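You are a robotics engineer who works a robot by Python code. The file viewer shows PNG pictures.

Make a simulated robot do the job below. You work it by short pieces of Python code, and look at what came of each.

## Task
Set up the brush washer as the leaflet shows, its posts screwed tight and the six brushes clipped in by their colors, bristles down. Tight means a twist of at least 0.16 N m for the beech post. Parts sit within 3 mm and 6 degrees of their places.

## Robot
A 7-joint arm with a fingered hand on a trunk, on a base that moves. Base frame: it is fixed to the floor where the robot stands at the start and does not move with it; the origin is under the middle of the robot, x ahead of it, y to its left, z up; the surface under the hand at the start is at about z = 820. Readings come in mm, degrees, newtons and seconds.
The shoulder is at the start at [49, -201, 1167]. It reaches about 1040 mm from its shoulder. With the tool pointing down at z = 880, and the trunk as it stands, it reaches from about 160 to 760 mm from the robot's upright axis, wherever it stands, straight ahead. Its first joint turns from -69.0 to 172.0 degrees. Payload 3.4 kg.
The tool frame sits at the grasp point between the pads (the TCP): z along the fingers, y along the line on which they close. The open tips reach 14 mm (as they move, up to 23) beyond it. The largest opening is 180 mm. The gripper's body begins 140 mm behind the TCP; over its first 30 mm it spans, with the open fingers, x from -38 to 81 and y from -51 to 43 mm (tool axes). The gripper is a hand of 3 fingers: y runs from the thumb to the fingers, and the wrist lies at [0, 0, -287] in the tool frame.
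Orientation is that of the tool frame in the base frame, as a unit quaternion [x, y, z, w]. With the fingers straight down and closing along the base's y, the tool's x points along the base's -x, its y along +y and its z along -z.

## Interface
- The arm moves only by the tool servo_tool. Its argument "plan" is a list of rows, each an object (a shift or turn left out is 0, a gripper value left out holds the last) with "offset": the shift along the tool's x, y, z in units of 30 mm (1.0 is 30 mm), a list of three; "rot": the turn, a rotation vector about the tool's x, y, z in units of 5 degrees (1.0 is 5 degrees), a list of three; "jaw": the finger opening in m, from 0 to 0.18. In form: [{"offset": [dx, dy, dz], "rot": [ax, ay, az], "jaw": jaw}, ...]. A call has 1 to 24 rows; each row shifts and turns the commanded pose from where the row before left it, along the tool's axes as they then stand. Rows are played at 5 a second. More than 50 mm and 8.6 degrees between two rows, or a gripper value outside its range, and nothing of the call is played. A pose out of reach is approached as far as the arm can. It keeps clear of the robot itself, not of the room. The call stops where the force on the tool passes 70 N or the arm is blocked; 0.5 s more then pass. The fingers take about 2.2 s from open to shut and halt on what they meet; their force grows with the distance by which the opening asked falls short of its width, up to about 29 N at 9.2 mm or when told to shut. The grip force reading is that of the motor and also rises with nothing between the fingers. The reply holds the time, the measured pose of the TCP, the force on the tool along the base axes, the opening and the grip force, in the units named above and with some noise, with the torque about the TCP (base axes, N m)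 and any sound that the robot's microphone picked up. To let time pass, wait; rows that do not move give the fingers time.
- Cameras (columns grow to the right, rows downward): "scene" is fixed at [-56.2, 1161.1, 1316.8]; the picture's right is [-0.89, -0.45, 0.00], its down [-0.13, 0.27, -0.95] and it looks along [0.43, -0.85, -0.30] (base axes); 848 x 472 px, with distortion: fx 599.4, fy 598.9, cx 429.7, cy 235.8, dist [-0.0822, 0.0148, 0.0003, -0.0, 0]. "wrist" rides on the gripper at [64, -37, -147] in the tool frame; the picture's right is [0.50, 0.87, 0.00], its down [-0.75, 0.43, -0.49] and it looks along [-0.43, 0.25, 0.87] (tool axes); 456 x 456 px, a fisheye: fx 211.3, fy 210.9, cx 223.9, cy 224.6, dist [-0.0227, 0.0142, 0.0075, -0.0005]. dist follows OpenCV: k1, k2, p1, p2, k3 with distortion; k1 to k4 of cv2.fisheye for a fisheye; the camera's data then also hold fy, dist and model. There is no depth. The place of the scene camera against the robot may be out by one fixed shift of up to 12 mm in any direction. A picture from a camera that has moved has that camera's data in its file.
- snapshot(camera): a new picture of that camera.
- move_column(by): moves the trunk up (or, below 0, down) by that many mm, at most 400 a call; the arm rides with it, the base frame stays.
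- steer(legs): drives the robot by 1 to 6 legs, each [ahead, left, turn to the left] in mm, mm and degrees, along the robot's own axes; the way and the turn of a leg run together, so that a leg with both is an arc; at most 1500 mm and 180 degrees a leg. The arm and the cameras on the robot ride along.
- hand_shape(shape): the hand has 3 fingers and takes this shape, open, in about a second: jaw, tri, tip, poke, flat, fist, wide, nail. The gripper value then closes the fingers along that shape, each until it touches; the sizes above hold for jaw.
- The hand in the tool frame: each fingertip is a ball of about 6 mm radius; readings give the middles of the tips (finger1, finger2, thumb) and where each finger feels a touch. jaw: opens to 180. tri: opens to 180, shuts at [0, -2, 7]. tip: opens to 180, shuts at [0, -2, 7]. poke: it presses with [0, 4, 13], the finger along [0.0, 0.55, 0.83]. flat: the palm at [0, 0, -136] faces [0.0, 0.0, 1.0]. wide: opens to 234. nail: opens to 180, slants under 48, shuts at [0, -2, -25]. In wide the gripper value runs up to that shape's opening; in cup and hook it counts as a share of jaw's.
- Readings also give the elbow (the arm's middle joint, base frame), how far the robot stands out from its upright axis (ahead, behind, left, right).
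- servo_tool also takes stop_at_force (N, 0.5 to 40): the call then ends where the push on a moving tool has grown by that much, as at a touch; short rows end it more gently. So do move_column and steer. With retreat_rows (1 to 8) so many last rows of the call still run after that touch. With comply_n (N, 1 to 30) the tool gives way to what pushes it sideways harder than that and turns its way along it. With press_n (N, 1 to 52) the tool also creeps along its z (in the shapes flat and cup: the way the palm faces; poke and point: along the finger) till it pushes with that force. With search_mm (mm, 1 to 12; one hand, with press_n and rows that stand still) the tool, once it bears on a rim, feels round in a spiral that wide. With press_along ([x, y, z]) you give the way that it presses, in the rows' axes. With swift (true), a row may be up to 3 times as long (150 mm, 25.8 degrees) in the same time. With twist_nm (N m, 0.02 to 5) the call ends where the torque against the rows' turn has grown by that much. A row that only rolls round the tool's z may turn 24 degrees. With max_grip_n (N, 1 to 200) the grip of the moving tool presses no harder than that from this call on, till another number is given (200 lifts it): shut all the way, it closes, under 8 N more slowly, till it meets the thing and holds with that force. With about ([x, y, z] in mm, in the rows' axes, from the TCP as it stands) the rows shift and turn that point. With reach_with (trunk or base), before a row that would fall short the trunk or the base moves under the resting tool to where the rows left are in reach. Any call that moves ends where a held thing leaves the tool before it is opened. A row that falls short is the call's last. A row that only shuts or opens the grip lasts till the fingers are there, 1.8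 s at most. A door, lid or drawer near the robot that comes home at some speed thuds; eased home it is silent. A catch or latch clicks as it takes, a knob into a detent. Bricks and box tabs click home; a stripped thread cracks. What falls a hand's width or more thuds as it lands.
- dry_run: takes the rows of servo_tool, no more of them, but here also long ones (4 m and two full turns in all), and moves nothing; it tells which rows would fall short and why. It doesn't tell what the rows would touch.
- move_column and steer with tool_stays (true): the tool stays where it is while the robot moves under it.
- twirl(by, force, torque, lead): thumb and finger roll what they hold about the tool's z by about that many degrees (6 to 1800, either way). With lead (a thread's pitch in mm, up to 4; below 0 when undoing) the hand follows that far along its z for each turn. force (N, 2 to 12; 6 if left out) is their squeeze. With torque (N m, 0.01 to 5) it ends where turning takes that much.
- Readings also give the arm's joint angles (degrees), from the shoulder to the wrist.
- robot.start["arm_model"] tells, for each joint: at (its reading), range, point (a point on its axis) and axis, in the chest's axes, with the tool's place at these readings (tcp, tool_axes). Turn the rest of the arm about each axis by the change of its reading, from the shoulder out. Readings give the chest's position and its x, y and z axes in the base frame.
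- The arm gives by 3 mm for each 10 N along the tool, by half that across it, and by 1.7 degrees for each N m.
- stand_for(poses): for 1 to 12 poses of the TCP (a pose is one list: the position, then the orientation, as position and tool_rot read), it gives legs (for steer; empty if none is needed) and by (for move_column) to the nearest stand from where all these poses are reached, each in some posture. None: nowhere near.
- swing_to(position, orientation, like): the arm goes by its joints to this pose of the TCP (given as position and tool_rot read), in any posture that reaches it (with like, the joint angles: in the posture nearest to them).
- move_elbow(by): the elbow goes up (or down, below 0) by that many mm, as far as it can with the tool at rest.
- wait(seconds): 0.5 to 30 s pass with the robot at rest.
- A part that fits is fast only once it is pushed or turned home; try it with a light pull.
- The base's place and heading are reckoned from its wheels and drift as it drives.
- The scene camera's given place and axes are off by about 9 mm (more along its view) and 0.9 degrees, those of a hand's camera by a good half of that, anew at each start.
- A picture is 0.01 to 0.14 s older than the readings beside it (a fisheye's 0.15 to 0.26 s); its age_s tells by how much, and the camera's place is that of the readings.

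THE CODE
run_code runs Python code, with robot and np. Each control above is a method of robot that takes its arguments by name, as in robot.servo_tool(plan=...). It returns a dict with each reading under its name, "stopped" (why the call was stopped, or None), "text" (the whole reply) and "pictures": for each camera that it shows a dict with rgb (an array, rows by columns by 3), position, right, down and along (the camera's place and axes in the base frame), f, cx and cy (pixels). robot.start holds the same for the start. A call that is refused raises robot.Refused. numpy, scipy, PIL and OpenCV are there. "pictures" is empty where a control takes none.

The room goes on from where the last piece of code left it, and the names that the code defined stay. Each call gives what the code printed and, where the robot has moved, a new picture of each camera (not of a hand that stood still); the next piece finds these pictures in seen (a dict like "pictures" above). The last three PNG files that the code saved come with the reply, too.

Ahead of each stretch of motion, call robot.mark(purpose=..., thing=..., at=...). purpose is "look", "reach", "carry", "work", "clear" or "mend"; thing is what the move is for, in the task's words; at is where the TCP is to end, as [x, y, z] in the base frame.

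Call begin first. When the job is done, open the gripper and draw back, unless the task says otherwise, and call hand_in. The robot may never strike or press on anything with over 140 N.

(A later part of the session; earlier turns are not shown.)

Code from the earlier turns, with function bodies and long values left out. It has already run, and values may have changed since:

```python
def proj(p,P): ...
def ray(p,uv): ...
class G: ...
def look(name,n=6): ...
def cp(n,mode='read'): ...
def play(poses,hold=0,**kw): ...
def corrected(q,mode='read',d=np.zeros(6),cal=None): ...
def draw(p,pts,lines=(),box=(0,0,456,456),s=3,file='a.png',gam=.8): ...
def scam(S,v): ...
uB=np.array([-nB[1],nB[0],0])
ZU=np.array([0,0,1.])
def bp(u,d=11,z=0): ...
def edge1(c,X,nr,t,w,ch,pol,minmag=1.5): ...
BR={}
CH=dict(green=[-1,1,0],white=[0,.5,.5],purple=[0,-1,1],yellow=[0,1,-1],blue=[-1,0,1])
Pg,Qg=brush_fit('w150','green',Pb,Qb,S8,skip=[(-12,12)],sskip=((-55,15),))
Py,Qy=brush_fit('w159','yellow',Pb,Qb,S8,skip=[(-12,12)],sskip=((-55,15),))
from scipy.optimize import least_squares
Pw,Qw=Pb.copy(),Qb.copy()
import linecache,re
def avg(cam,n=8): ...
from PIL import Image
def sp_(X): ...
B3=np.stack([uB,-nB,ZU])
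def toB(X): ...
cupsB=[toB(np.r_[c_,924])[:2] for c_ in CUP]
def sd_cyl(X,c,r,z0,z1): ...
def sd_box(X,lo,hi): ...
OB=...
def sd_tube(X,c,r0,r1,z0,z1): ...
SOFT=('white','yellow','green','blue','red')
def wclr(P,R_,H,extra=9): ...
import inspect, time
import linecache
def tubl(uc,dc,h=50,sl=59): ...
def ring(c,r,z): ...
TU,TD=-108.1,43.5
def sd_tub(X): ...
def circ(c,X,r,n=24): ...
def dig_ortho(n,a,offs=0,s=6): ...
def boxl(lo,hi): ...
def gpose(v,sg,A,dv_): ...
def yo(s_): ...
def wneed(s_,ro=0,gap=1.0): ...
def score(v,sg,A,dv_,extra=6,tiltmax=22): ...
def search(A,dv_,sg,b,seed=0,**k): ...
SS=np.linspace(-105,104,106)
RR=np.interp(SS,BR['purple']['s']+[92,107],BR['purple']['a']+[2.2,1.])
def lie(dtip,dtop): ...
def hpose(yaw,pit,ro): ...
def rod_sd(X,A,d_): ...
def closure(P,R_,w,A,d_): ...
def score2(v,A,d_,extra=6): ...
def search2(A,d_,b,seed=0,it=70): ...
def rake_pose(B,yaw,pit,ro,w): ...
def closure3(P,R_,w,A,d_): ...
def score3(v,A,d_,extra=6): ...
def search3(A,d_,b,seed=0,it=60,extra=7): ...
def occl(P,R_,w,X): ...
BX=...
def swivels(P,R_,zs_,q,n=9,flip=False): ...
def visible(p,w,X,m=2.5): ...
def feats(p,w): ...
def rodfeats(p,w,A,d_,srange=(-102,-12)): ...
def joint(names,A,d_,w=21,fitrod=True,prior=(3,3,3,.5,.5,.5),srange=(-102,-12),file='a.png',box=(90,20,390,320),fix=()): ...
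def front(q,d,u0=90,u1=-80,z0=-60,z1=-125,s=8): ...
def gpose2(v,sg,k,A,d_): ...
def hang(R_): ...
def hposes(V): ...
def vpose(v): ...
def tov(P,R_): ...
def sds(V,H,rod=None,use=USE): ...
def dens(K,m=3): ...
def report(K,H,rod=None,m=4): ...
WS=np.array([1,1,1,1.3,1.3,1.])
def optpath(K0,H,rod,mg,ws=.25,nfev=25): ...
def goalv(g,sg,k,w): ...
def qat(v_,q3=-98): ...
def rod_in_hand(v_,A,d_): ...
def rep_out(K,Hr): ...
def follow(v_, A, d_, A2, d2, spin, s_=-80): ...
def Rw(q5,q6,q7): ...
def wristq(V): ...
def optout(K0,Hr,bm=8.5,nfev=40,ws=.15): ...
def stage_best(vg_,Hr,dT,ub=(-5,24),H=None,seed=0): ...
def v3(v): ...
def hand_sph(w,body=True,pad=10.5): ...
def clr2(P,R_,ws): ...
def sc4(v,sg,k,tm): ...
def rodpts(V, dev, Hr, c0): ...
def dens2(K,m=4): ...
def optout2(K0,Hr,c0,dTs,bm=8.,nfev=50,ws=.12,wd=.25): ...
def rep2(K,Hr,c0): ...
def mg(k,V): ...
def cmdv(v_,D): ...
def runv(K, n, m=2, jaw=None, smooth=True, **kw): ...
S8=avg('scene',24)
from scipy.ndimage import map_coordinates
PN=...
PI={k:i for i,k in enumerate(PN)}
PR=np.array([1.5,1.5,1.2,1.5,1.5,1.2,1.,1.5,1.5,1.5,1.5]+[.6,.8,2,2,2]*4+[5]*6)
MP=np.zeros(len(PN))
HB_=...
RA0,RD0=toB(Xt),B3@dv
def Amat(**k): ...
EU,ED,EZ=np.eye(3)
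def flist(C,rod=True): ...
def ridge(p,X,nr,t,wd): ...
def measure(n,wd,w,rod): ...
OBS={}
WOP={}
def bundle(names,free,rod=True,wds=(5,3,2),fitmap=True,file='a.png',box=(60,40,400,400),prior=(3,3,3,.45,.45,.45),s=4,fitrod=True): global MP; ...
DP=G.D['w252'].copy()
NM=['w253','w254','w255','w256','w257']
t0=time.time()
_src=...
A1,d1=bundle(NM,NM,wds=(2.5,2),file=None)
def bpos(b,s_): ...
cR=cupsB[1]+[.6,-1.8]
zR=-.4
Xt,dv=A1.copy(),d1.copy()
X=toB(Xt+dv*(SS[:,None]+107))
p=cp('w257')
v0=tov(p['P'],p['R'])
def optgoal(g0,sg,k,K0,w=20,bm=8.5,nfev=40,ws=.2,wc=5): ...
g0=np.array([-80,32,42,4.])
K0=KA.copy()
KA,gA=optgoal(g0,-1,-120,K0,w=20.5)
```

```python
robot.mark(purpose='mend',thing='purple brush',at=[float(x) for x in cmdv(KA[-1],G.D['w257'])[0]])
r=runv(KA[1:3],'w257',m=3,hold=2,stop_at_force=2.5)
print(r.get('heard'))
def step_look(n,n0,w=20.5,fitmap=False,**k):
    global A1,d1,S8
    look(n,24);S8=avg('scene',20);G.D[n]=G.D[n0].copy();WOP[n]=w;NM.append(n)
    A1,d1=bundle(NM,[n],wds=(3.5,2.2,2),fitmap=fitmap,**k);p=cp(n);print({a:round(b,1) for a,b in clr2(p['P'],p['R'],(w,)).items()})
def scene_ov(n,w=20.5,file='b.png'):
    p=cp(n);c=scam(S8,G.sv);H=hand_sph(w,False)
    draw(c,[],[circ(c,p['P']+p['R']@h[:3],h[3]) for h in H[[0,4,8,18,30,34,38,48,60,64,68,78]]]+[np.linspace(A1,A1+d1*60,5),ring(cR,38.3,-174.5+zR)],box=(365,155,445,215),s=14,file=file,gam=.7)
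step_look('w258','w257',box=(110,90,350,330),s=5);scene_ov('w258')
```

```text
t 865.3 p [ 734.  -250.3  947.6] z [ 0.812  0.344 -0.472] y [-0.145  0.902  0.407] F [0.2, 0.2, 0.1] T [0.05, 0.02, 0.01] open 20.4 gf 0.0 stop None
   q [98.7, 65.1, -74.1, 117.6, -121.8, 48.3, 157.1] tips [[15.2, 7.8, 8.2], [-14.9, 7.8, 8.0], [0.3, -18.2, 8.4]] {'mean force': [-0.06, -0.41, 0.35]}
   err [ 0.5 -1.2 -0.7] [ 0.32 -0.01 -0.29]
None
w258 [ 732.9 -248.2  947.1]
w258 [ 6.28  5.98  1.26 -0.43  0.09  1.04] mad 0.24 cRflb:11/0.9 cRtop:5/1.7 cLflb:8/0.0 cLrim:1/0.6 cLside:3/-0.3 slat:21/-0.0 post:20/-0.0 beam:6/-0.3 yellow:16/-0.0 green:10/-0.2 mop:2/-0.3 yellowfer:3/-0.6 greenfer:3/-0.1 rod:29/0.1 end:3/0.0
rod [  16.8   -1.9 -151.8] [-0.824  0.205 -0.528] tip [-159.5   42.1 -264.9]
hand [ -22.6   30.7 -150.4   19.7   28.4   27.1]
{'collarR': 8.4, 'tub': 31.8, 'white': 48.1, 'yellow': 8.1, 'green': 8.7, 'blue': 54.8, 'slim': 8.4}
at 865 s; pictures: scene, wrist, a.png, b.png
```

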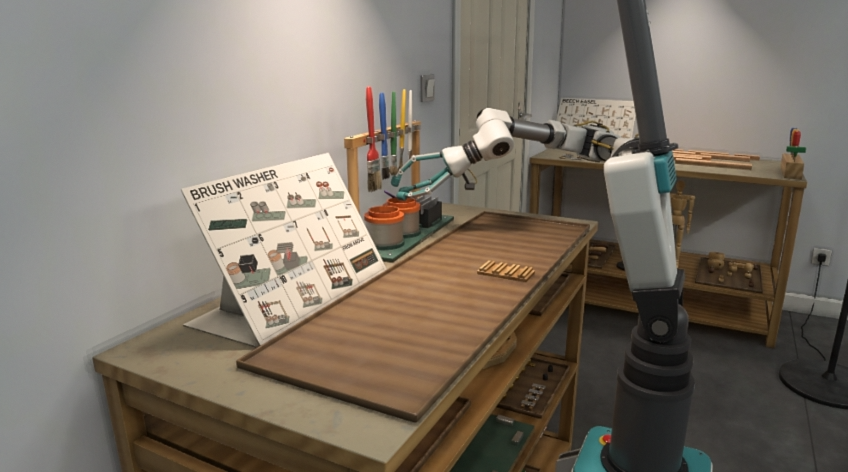

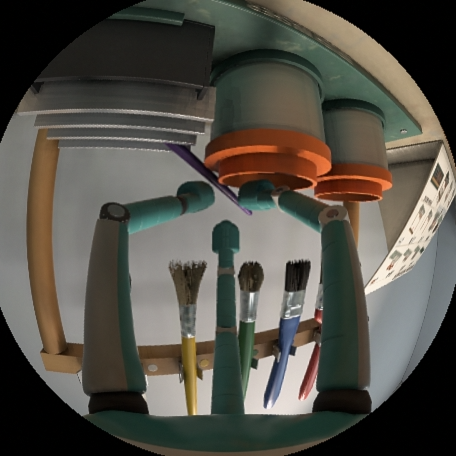

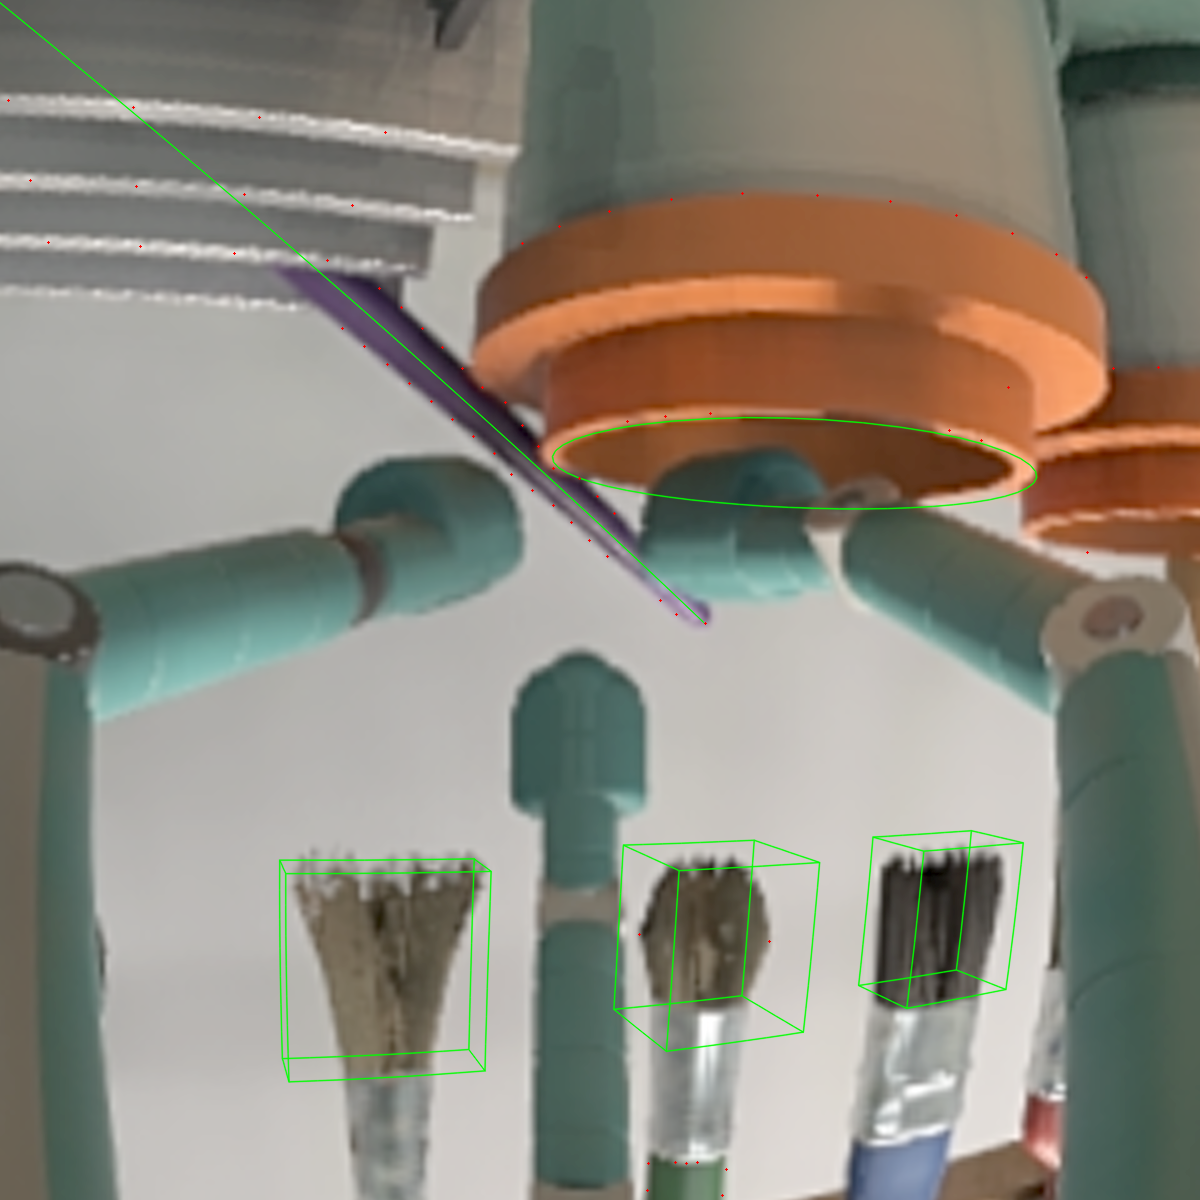

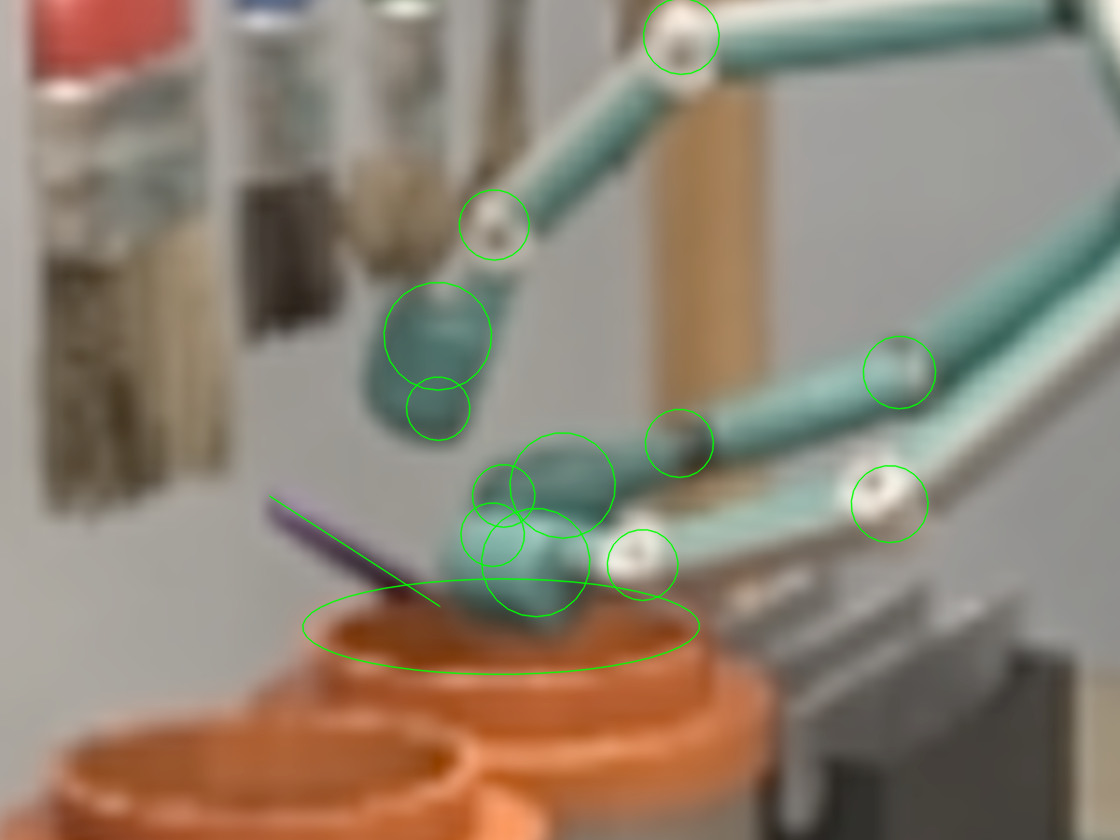

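```python
Kn=np.array([[-20,20.5,-148.3,18.5,31.5,28.8],[-17.2,12,-146.2,17.8,35.6,30.5],[-14.6,9.6,-148.6,20.4,38.1,31.1]])
p=cp('w258');report(np.r_[tov(p['P'],p['R'])[None],Kn],hand_sph(20.5),(Xt,dv))
r=runv(Kn,'w258',m=3,hold=2,stop_at_force=2.5)
print(r.get('heard'))
step_look('w259','w258',box=(130,110,330,330),s=6);scene_ov('w259')
```

```text
[-22.6, 30.7, -150.4, 19.7, 28.4, 27.1] {'yellow': 8.1, 'collarR': 8.4, 'green': 8.7, 'rod': 14.2}
[-20.0, 20.5, -148.3, 18.5, 31.5, 28.8] {'yellow': 6.5, 'green': 7.3, 'collarR': 10.2, 'rod': 11.0}
[-17.2, 12.0, -146.2, 17.8, 35.6, 30.5] {'rod': 5.3, 'yellow': 7.7, 'green': 7.8, 'collarR': 9.6}
[-14.6, 9.6, -148.6, 20.4, 38.1, 31.1] {'rod': 3.0, 'collarR': 7.6, 'green': 8.8, 'yellow': 9.1}
t 867.7 p [ 753.8 -240.3  950. ] z [ 0.721  0.319 -0.615] y [-0.054  0.911  0.409] F [0.2, 0.4, 0.1] T [0.03, -0.02, -0.03] open 20.4 gf 0.0 stop None
   q [104.0, 58.1, -75.8, 107.5, -109.8, 57.1, 151.5] tips [[15.2, 7.8, 8.2], [-14.9, 7.8, 8.0], [0.3, -18.2, 8.4]] {'mean force': [-0.17, 0.16, 0.43]}
   err [-0.1 -0.7 -0.1] [ 0.06 -0.01  0.05]
None
w259 [ 753.  -238.8  949.3]
w259 [ 6.52  6.2   0.78 -0.33  0.46  0.55] mad 0.29 cRtop:9/1.0 cRflb:10/1.2 cLflb:7/0.3 cLrim:1/0.7 slat:18/-0.0 post:15/-0.3 beam:6/-0.6 yellow:8/0.1 green:10/0.1 mop:2/-0.4 yellowfer:3/-0.2 greenfer:3/0.2 rod:29/0.2 end:3/-0.2
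rod [  16.8   -1.9 -151.8] [-0.824  0.205 -0.529] tip [-159.5   42.  -264.9]
hand [ -14.2    9.9 -148.6   20.2   38.5   31.1]
{'collarR': 7.9, 'tub': 34.6, 'white': 31.5, 'yellow': 9.4, 'green': 8.4, 'blue': 51.4, 'slim': 10.3}
at 868 s; pictures: scene, wrist, a.png, b.png
```

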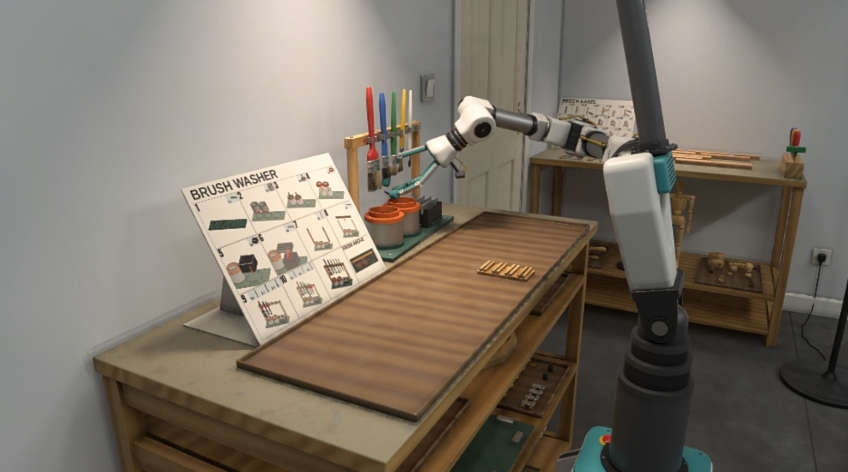

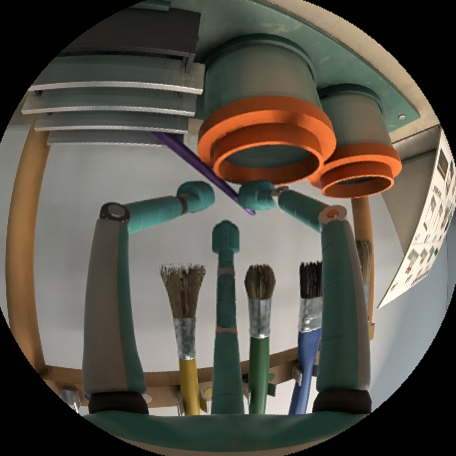

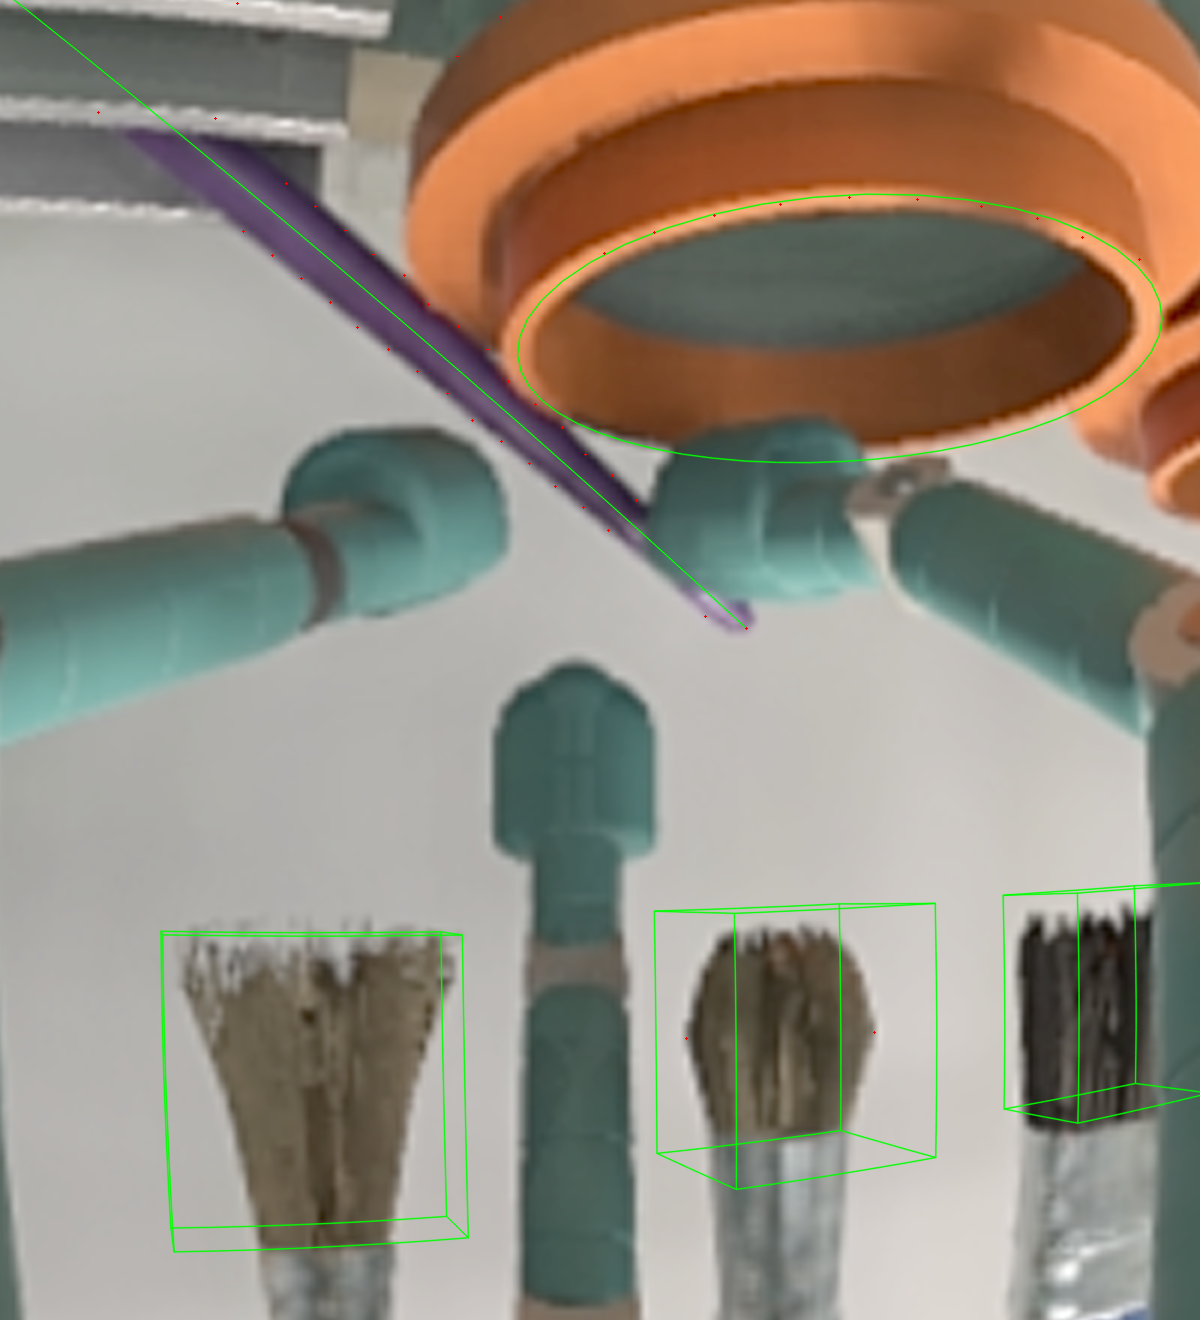

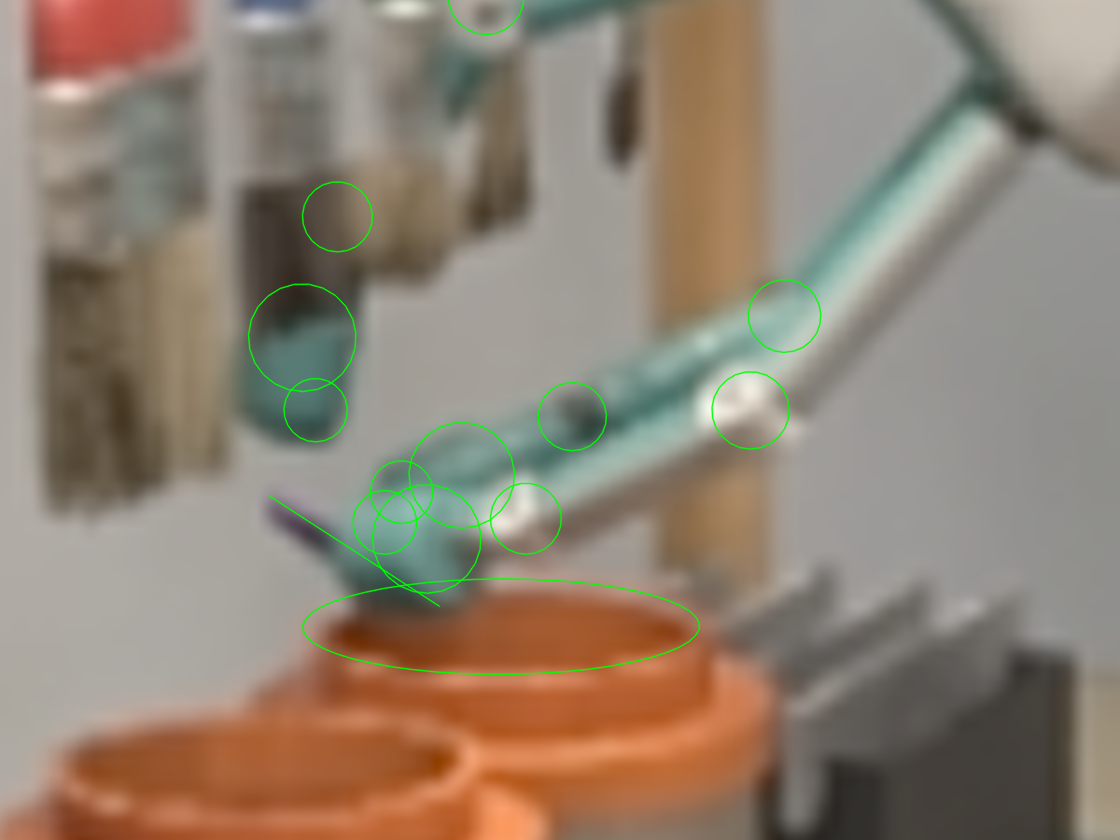

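```python
old=dict(zip(PN,MP));oldp=dict(zip(PN,PR))
PN=['rimr','borer','flr','flz']+[k for k in PN if k not in('rimr','borer','flr','flz')];PI={k:i for i,k in enumerate(PN)}
MP=np.array([old.get(k,0) for k in PN]);PR=np.array([oldp.get(k,1.5) for k in PN])
_src=''.join(linecache.getlines([k for k in linecache.cache if re.fullmatch(r'code\d+',k) and 'def flist(C,rod=True)' in ''.join(linecache.getlines(k)) and 'PN=[' in ''.join(linecache.getlines(k))][0]))
_src=_src[_src.index('def flist'):_src.index('def ridge')]
_src=_src.replace("np.r_[c_,-174.5]+38.3*e,A,t","np.r_[c_,-174.5]+38.3*e,A+Amat(rimr=e),t").replace("np.r_[c_,-200]+50.5*e,A,t","np.r_[c_,-200]+50.5*e,A+Amat(flr=e,flz=EZ),t").replace("np.r_[c_,z],A,EZ,50.5","np.r_[c_,z],A+Amat(flr=sd_*sg),EZ,50.5")
_src=_src.replace("            if f>.6: F.append((pf+'flb'","            if abs(f)>.3 or C[2]>-100: F.append((pf+'bore',np.r_[c_,-174.5]+35*e,A+Amat(borer=e),t,0,e,[1,1,1],1))\n            if f>.6: F.append((pf+'out',np.r_[c_,-174.5]+38.3*e,A+Amat(rimr=e),t,0,e-EZ*.5,[1,1,1],-1));F.append((pf+'flt',np.r_[c_,-188.5]+50.5*e,A+Amat(flr=e),t,0,e-EZ*.5,[1,1,1],-1))\n            if f>.6: F.append((pf+'flb'")
exec(_src);MP[PI['cRd']]=0;MP[PI['cRu']]=0;OBS={}
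t0=time.time();A1,d1=bundle(NM,NM,wds=(2.2,1.8,1.6),box=(130,50,370,290),s=5);print(time.time()-t0)
```

```text
w253 [ 6.59  8.26  0.84 -0.27 -0.17  0.33] mad 0.18 cRbore:14/0.1 cRout:5/-0.1 cRflt:1/0.0 cRrim:2/-0.0 cLbore:20/0.1 cLflt:5/0.2 cLflb:6/0.1 cLout:6/-0.3 cLside:4/-0.3 slat:21/-0.1 post:20/-0.3 beam:6/-0.5 yellow:8/0.1 green:15/0.1 mop:1/-0.1 yellowfer:3/-0.2 greenfer:3/0.1 rod:19/-0.1 end:3/0.2
w254 [ 5.37  9.66  2.18 -0.09  0.31  0.62] mad 0.18 cRbore:20/0.0 cRout:4/0.3 cRflt:6/0.1 cRflb:6/0.2 cRrim:6/-0.0 cLbore:28/0.1 cLout:11/-0.3 cLflt:10/0.1 cLflb:7/0.2 cLrim:1/0.3 cLside:4/-0.2 slat:21/0.1 post:18/-0.2 beam:6/-0.2 yellow:9/0.1 green:12/-0.1 mop:2/0.1 greenfer:3/0.1 rod:36/-0.1 end:3/-0.1
w255 [ 6.68  6.77 -0.04 -0.11  0.01  0.52] mad 0.12 cRbore:25/0.0 cRout:5/0.3 cRflt:5/-0.3 cRflb:6/-0.4 cRrim:6/-0.1 cLbore:31/0.1 cLout:11/-0.1 cLflt:11/-0.0 cLflb:8/-0.0 cLrim:2/0.1 cLside:1/-0.4 slat:21/0.1 post:17/-0.1 beam:8/-0.3 yellow:11/0.1 green:9/-0.1 mop:2/-0.1 yellowfer:3/0.3 greenfer:3/-0.1 rod:36/-0.0 end:3/0.0
w256 [ 5.62  7.23  1.19 -0.09  0.07  0.3 ] mad 0.14 cRbore:25/0.0 cRout:5/0.4 cRflt:6/-0.3 cRflb:6/-0.1 cRrim:6/-0.1 cLbore:32/0.0 cLout:11/0.1 cLflt:11/-0.1 cLflb:9/0.1 cLrim:2/-0.1 cLside:4/-0.3 slat:21/0.1 post:18/-0.0 beam:7/-0.2 yellow:11/0.1 green:9/0.1 mop:2/-0.1 yellowfer:3/0.2 greenfer:3/0.1 rod:36/-0.0 end:3/-0.5
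w257 [ 5.94  6.32  0.19 -0.11 -0.21  0.57] mad 0.15 cRbore:17/-0.1 cRout:11/-0.1 cRflt:10/0.4 cRflb:11/0.1 cRrim:1/-0.4 cRside:1/1.1 cLbore:19/0.1 cLout:10/-0.5 cLflt:11/0.2 cLflb:8/0.0 cLside:4/-0.1 slat:21/-0.1 post:20/-0.0 beam:7/-0.3 yellow:16/0.1 green:7/0.1 mop:1/-0.0 yellowfer:3/0.0 greenfer:3/0.0 rod:32/0.0 end:3/0.5
w258 [ 6.21  6.3   1.22 -0.4   0.09  0.92] mad 0.2 cRbore:14/-0.2 cRout:10/-0.3 cRflt:10/0.4 cRflb:11/0.1 cRside:1/3.4 cLbore:16/-0.0 cLout:9/-0.7 cLflt:10/0.3 cLflb:8/0.0 cLrim:2/0.1 cLside:3/-0.3 slat:21/-0.1 post:20/-0.1 beam:6/-0.3 yellow:16/-0.1 green:10/-0.1 mop:2/-0.4 yellowfer:3/-0.5 greenfer:3/-0.1 rod:28/0.1 end:3/0.1
w259 [ 6.84  6.7   0.57 -0.11 -0.07  0.42] mad 0.17 cRbore:21/-0.0 cRout:10/0.3 cRflt:9/0.1 cRflb:10/-0.2 cRrim:2/-0.2 cLbore:24/-0.0 cLout:11/-0.1 cLflt:11/0.3 cLflb:7/0.1 cLrim:1/-0.0 slat:18/0.1 post:15/-0.1 beam:5/-0.3 yellow:8/-0.0 green:10/0.0 mop:2/-0.5 yellowfer:3/-0.3 greenfer:3/-0.1 rod:28/0.1 end:3/-0.0
{'rimr': 1.5, 'borer': 1.0, 'flr': -0.4, 'flz': 0.7, 'cRu': 0.8, 'cRd': -2.8, 'cRz': -1.2, 'cLu': 0.3, 'cLd': -2.2, 'cLz': -1.4, 'slz': 2.1, 'sl1': 1.3, 'sl2': 1.5, 'sl3': 1.0, 'yellowu1': 0.7, 'yellowd1': -2.1, 'yellowz': 1.2, 'greend0': -1.3, 'greenu1': 1.1, 'greend1': -4.1, 'greenz': 1.0, 'Au': 0.8, 'Ad': -2.4, 'Az': -0.4, 'Tu': 0.3, 'Td': -1.0, 'Tz': 0.7}
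rod [  17.4   -2.1 -151.7] [-0.824  0.21  -0.527] tip [-158.8   42.9 -264.4]
hand [ -13.7    9.6 -148.8   20.1   37.9   31.1]
23.131304025650024
at 868 s; pictures: a.png
```

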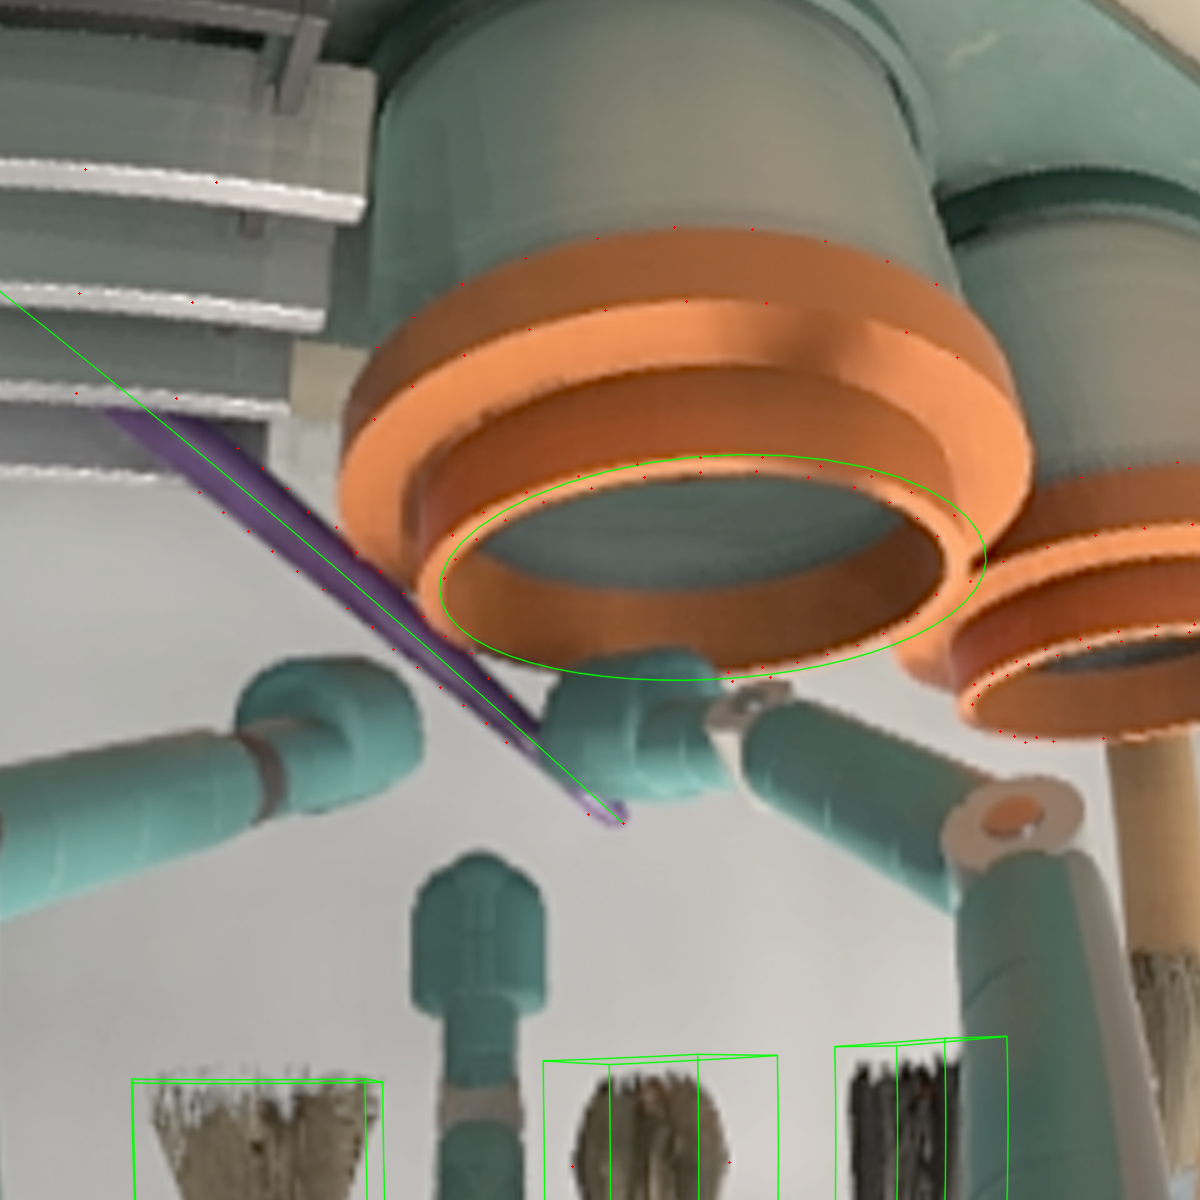

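```python
cR=cupsB[1]+MP[[PI['cRu'],PI['cRd']]];zR=MP[PI['cRz']]
OB['collarR']=lambda X:np.minimum.reduce([sd_tube(X,cR,36,39.7,-200,-174.5+zR),sd_tube(X,cR,36,50.1,-200.5,-188.5+zR),sd_cyl(X,cR,45,-270,-200)])
OB['green']=lambda X:np.minimum(sd_cyl(X,(8.2,22.8),7.6,-107.3,-92)-4.2,sd_cyl(X,(8,23.6),9.2,-92,108))
OB['yellow']=lambda X:np.minimum.reduce([sd_box(X,(-64,12.8,-110.3),(-31.8,19.8,-98)),sd_box(X,(-60.5,13.3,-98),(-35,21,-85)),sd_box(X,(-57.5,13.5,-85),(-38.5,24.5,-45)),sd_box(X,(-55,15,-45),(-41,36,114))])
Xt,dv=A1.copy(),d1.copy();dvb=B3@dv
X=toB(Xt+dv*(SS[:,None]+107));e=OB['collarR'](X)-RR;print('rod vs collar',e[10:40].round(1))
p=cp('w259');v0=tov(p['P'],p['R'])
for g0 in([-80,31,43,4.],[-84,26,42,4.]):
    g0=np.array(g0);vg0,_=goalv(g0,-1,-120,20.5);K0=np.linspace(v0,vg0,4)
    KF,gF=optgoal(g0,-1,-120,K0,w=20.5,ws=.3)
    P,R_=vpose(KF[-1]);print('rod in hand',(R_.T@(Xt+dv*(gF[0]+107)-P)).round(1),(R_.T@dv).round(3))
```

```text
rod vs collar [9.5 8.4 7.3 6.2 5.2 4.1 3.1 2.2 1.5 1.  0.8 1.  1.5 2.2 2.9 3.7 4.6 4.8 3.7 2.6 1.8 1.3 1.2 1.6 2.3 3.3 4.5 5.7 6.9 8.1]
goal [-76.8  30.7  44.2   5.6] tilt -3.7 cost 125.8
[-13.7, 9.6, -148.8, 20.1, 37.9, 31.1] {'green': 8.4, 'collarR': 9.3, 'yellow': 9.9, 'white': 32.2}
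[-13.2, 9.0, -152.6, 23.3, 40.3, 31.4] {'collarR': 7.5, 'green': 8.4, 'yellow': 8.5, 'white': 29.3}
[-12.8, 7.0, -156.3, 26.4, 41.7, 29.9] {'collarR': 4.2, 'green': 7.9, 'yellow': 8.0, 'white': 23.9}
[-12.2, 6.2, -160.9, 30.7, 44.2, 28.6] {'collarR': 1.3, 'yellow': 6.5, 'green': 6.8, 'white': 17.2}
  rod 0.5 closed {'collarR': -0.4, 'tub': 28.2, 'white': 17.1, 'yellow': 6.9, 'green': 6.4, 'blue': 49.8, 'slim': -0.2}
rod in hand [3.2 1.8 7.6] [ 0.412 -0.909 -0.064]
goal [-75.4  26.9  48.6   6.2] tilt 1.4 cost 127.1
[-13.7, 9.6, -148.8, 20.1, 37.9, 31.1] {'green': 8.4, 'collarR': 9.3, 'yellow': 9.9, 'white': 32.2}
[-15.0, 9.7, -153.6, 20.8, 41.4, 30.6] {'collarR': 6.7, 'green': 8.6, 'yellow': 8.9, 'tub': 29.9}
[-15.9, 8.5, -156.6, 22.5, 44.7, 27.9] {'collarR': 3.9, 'yellow': 8.3, 'green': 8.6, 'white': 24.0}
[-12.9, 6.3, -161.3, 26.9, 48.6, 26.5] {'collarR': 0.9, 'green': 6.4, 'yellow': 6.9, 'white': 14.2}
  rod 0.4 closed {'collarR': -0.8, 'tub': 28.2, 'white': 14.3, 'yellow': 7.0, 'green': 6.5, 'blue': 49.2, 'slim': -0.8}
rod in hand [3.2 1.8 7.6] [ 0.403 -0.915  0.024]
at 868 s; pictures: none, as the robot has not moved
```

```python
gF=np.array([-78,30.5,43.9,5.]);vgF,_=goalv(gF,-1,-120,20.5);vgF[0]+=.15
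Kn=np.array([v0+(vgF-v0)*.34+[-.6,.3,0,0,0,.5],v0+(vgF-v0)*.68+[-.7,0,0,-.3,0,.3],vgF])
report(np.r_[v0[None],Kn],hand_sph(20.5));print(sds(dens2(np.r_[v0[None],Kn],4),hand_sph(20.5,False,7),(Xt,dv),[])['rod'].min(1).round(1))
r=runv(Kn,'w259',m=3,hold=3,stop_at_force=2.2)
print(r.get('heard'),r.get('touch'))
step_look('w260','w259',box=(150,130,310,310),s=7);scene_ov('w260')
p=cp('w260');t_=(p['P']-A1)@d1;print('rod in hand',(p['R'].T@(A1+d1*t_-p['P'])).round(1),(p['R'].T@d1).round(3),'s',round(t_-107,1))
```

```text
[-13.7, 9.6, -148.8, 20.1, 37.9, 31.1] {'green': 8.4, 'collarR': 9.3, 'yellow': 9.9, 'white': 32.2}
[-13.4, 8.6, -152.7, 23.6, 40.0, 30.5] {'collarR': 7.1, 'green': 8.0, 'yellow': 8.9, 'white': 28.3}
[-12.6, 7.1, -156.6, 26.9, 42.0, 29.2] {'collarR': 4.1, 'green': 7.1, 'yellow': 8.3, 'white': 22.7}
[-11.1, 6.0, -160.3, 30.5, 43.9, 27.8] {'collarR': 1.6, 'green': 5.5, 'yellow': 7.5, 'white': 16.4}
[2.8 2.5 2.4 2.2 2.1 2.  1.9 1.9 1.9 1.6 1.2 0.9 0.6]
t 870.3 p [ 757.6 -237.   937.9] z [ 0.591  0.406 -0.697] y [-0.225  0.913  0.341] F [-0.2, -0.2, 0.4] T [0.01, 0.0, -0.01] open 20.4 gf 0.0 stop None
   q [102.8, 56.2, -75.4, 98.2, -95.0, 58.3, 126.5] tips [[15.2, 7.8, 8.2], [-14.9, 7.8, 8.0], [0.3, -18.2, 8.4]] {'mean force': [0.25, -0.23, 0.39]}
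   err [ 0.2 -0.3 -0.7] [ 0.14  0.39 -0.06]
None None
w260 [ 758.  -235.6  937.5]
w260 [ 6.21  6.52  0.78 -0.21 -0.22  0.61] mad 0.22 cRbore:15/-0.1 cRout:10/0.4 cRflt:10/0.0 cRflb:10/-0.1 cLbore:11/0.1 cLout:7/-0.4 cLflt:7/0.2 cLflb:5/0.1 cLside:3/-0.6 slat:19/0.2 post:3/-0.6 beam:3/0.2 yellow:8/-0.0 green:8/0.1 mop:2/-0.2 yellowfer:3/-0.2 greenfer:3/-0.1 rod:33/-0.0 end:3/-0.0
rod [  17.4   -2.2 -151.7] [-0.824  0.209 -0.527] tip [-158.8   42.6 -264.5]
hand [ -10.9    5.5 -160.5   30.7   44.1   27.9]
{'collarR': 1.2, 'tub': 27.0, 'white': 15.9, 'yellow': 7.1, 'green': 5.8, 'blue': 48.0, 'slim': 1.2}
rod in hand [3.5 1.1 7.1] [ 0.422 -0.904 -0.064] s -77.4
at 870 s; pictures: scene, wrist, a.png, b.png
```

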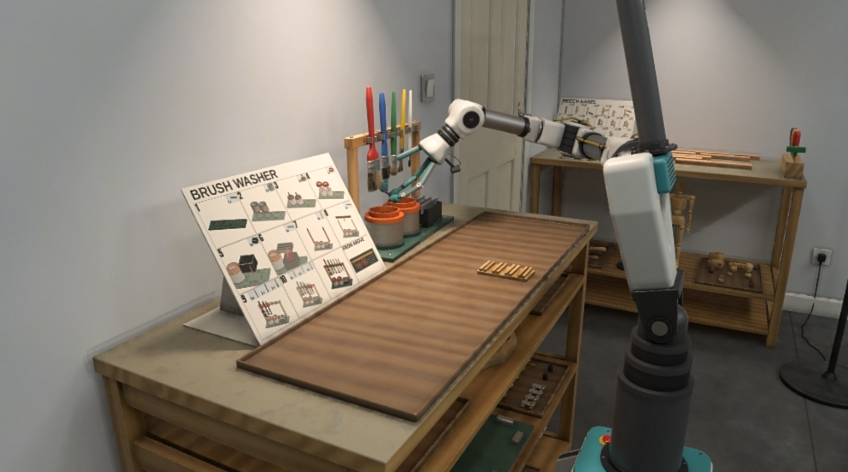

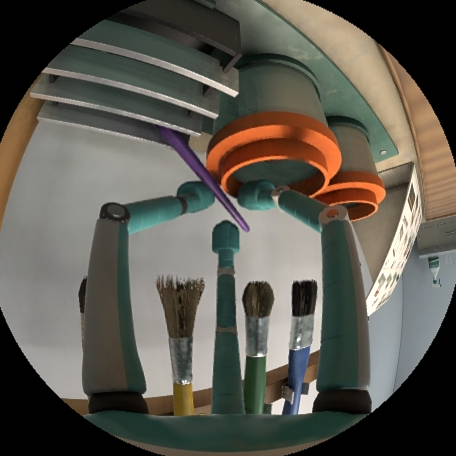

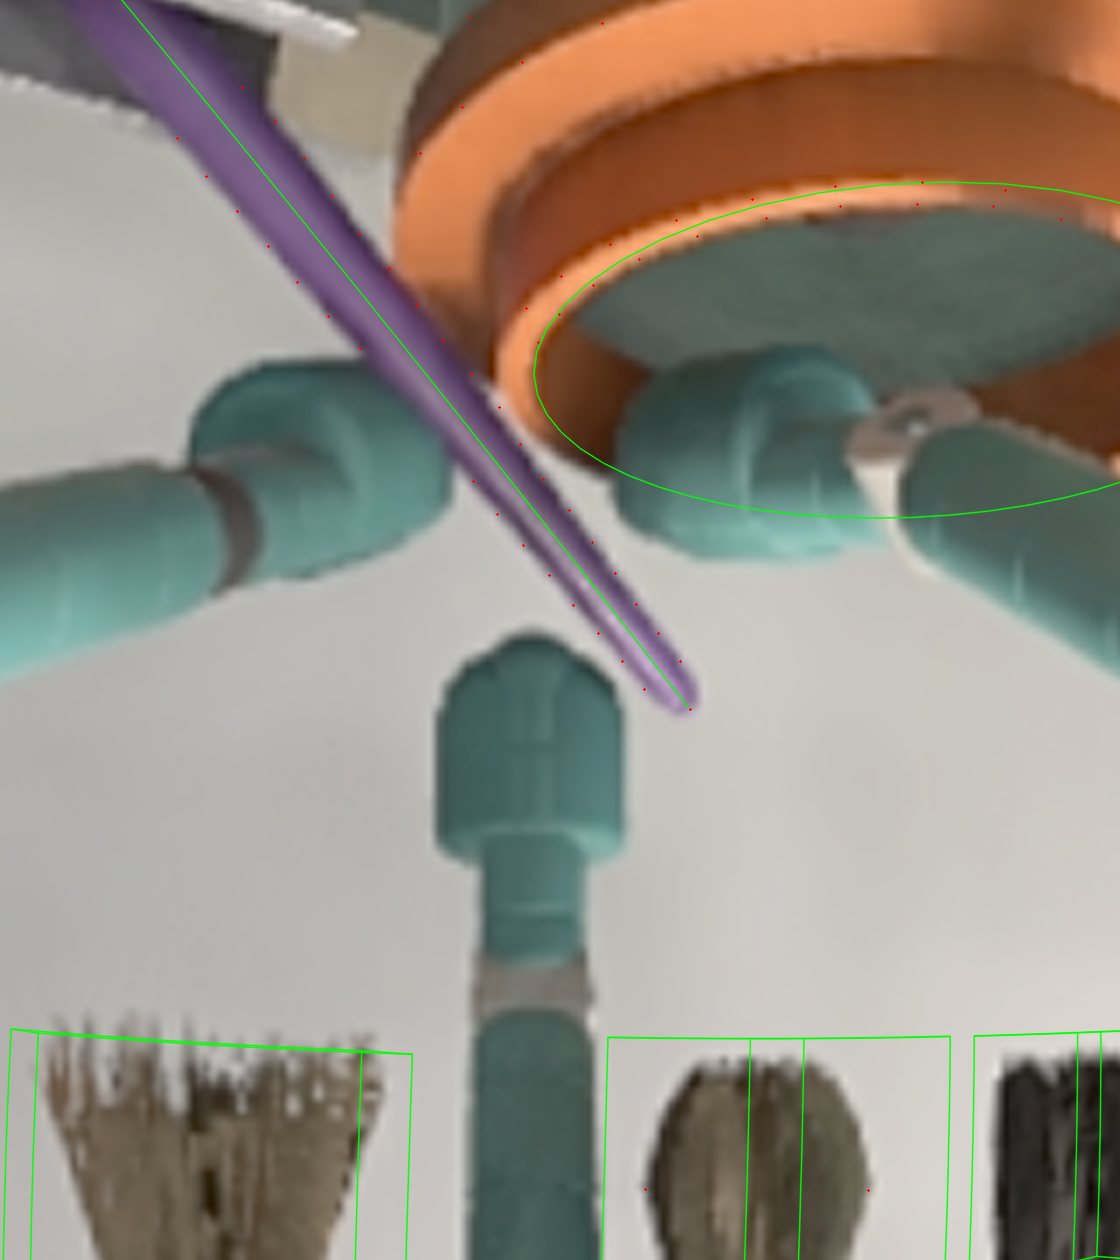

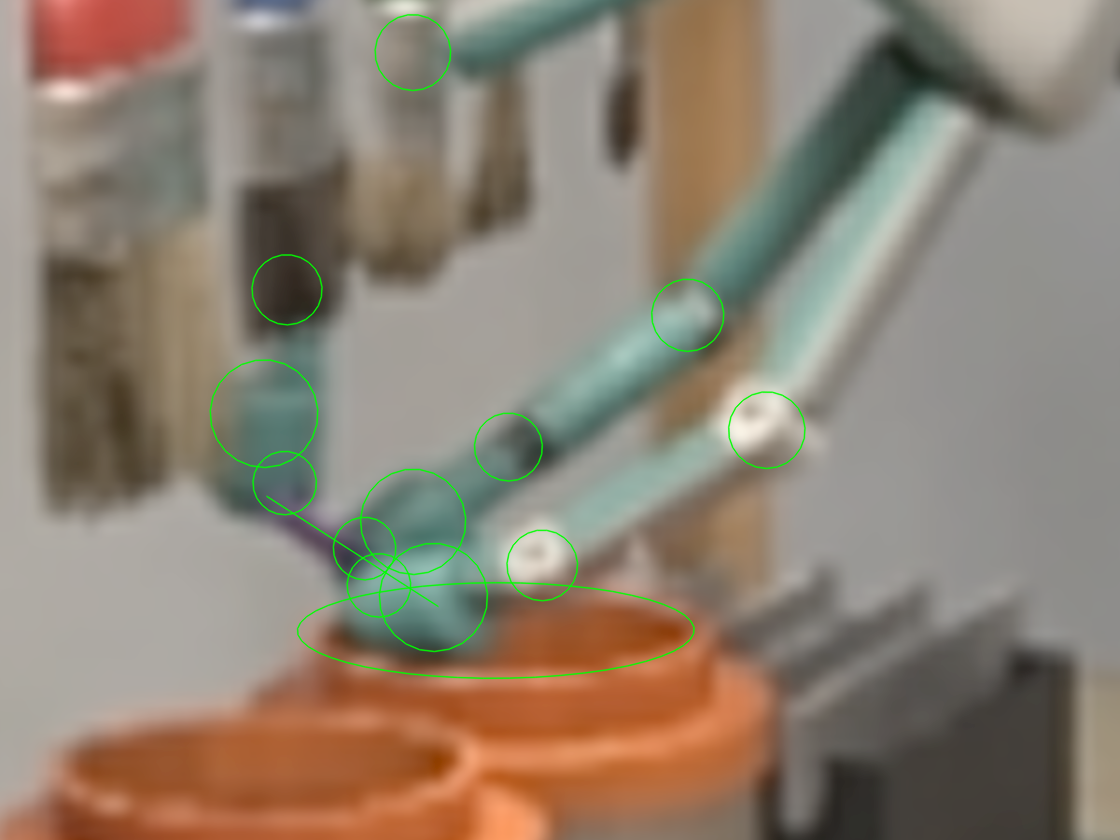

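```python
t0,R0_=G.cmd;t=t0-uB*.6+ZU*.6
r=play([(t,R0_,None),(t,R0_,0.)],hold=4,max_grip_n=4)
print(r.get('heard'),r.get('touch'))
WOP['w261']=10
look('w261',24);S8=avg('scene',20);G.D['w261']=G.D['w260'].copy();OBS.pop('w261',None)
A2,d2=bundle(['w261'],['w261'],wds=(3,2),fitmap=False,fitrod=False,box=(150,130,310,310),s=7)
p=cp('w261');print({a:round(b,1) for a,b in clr2(p['P'],p['R'],(11,)).items()})
```

```text
t 872.1 p [ 757.5 -237.2  939.2] z [ 0.589  0.407 -0.698] y [-0.226  0.913  0.341] F [-0.8, 0.6, -0.9] T [-0.02, -0.01, 0.07] open 2.6 gf 2.4 stop None
   q [102.8, 56.1, -75.4, 98.0, -94.9, 58.4, 126.3] tips [[11.7, 6.5, 8.9], [-4.3, 3.4, 7.4], [0.0, -5.9, 6.4]] {'mean force': [-0.95, -0.17, 0.16], 'touch': [[9.2, 5.7, 9.8], None, [1.6, -2.7, 6.6]]}
   err [ 0.1  0.1 -0. ] [0.1  0.47 0.07]
None [[9.2, 5.7, 9.8], None, [1.6, -2.7, 6.6]]
w261 [ 757.5 -236.2  938.8]
w261 [ 6.94  6.58  0.03 -0.04 -0.52  0.53] mad 0.31 cRbore:18/0.0 cRout:11/0.4 cRflt:10/0.3 cRflb:10/0.3 cLbore:13/-0.1 cLout:7/-0.5 cLflt:7/0.0 cLflb:6/-0.3 cLside:4/-0.3 slat:19/0.3 post:3/-0.5 beam:3/-0.1 yellow:8/0.0 green:8/0.0 mop:2/-0.4 yellowfer:3/0.2 greenfer:3/0.4 rod:25/-0.0
rod [  17.4   -2.2 -151.7] [-0.824  0.209 -0.527] tip [-158.8   42.6 -264.5]
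hand [ -11.3    5.1 -160.    30.7   43.9   27.9]
{'collarR': -0.6, 'tub': 30.0, 'white': 15.4, 'yellow': 7.0, 'green': 5.8, 'blue': 48.8, 'slim': 0.4}
at 872 s; pictures: scene, wrist, a.png
```

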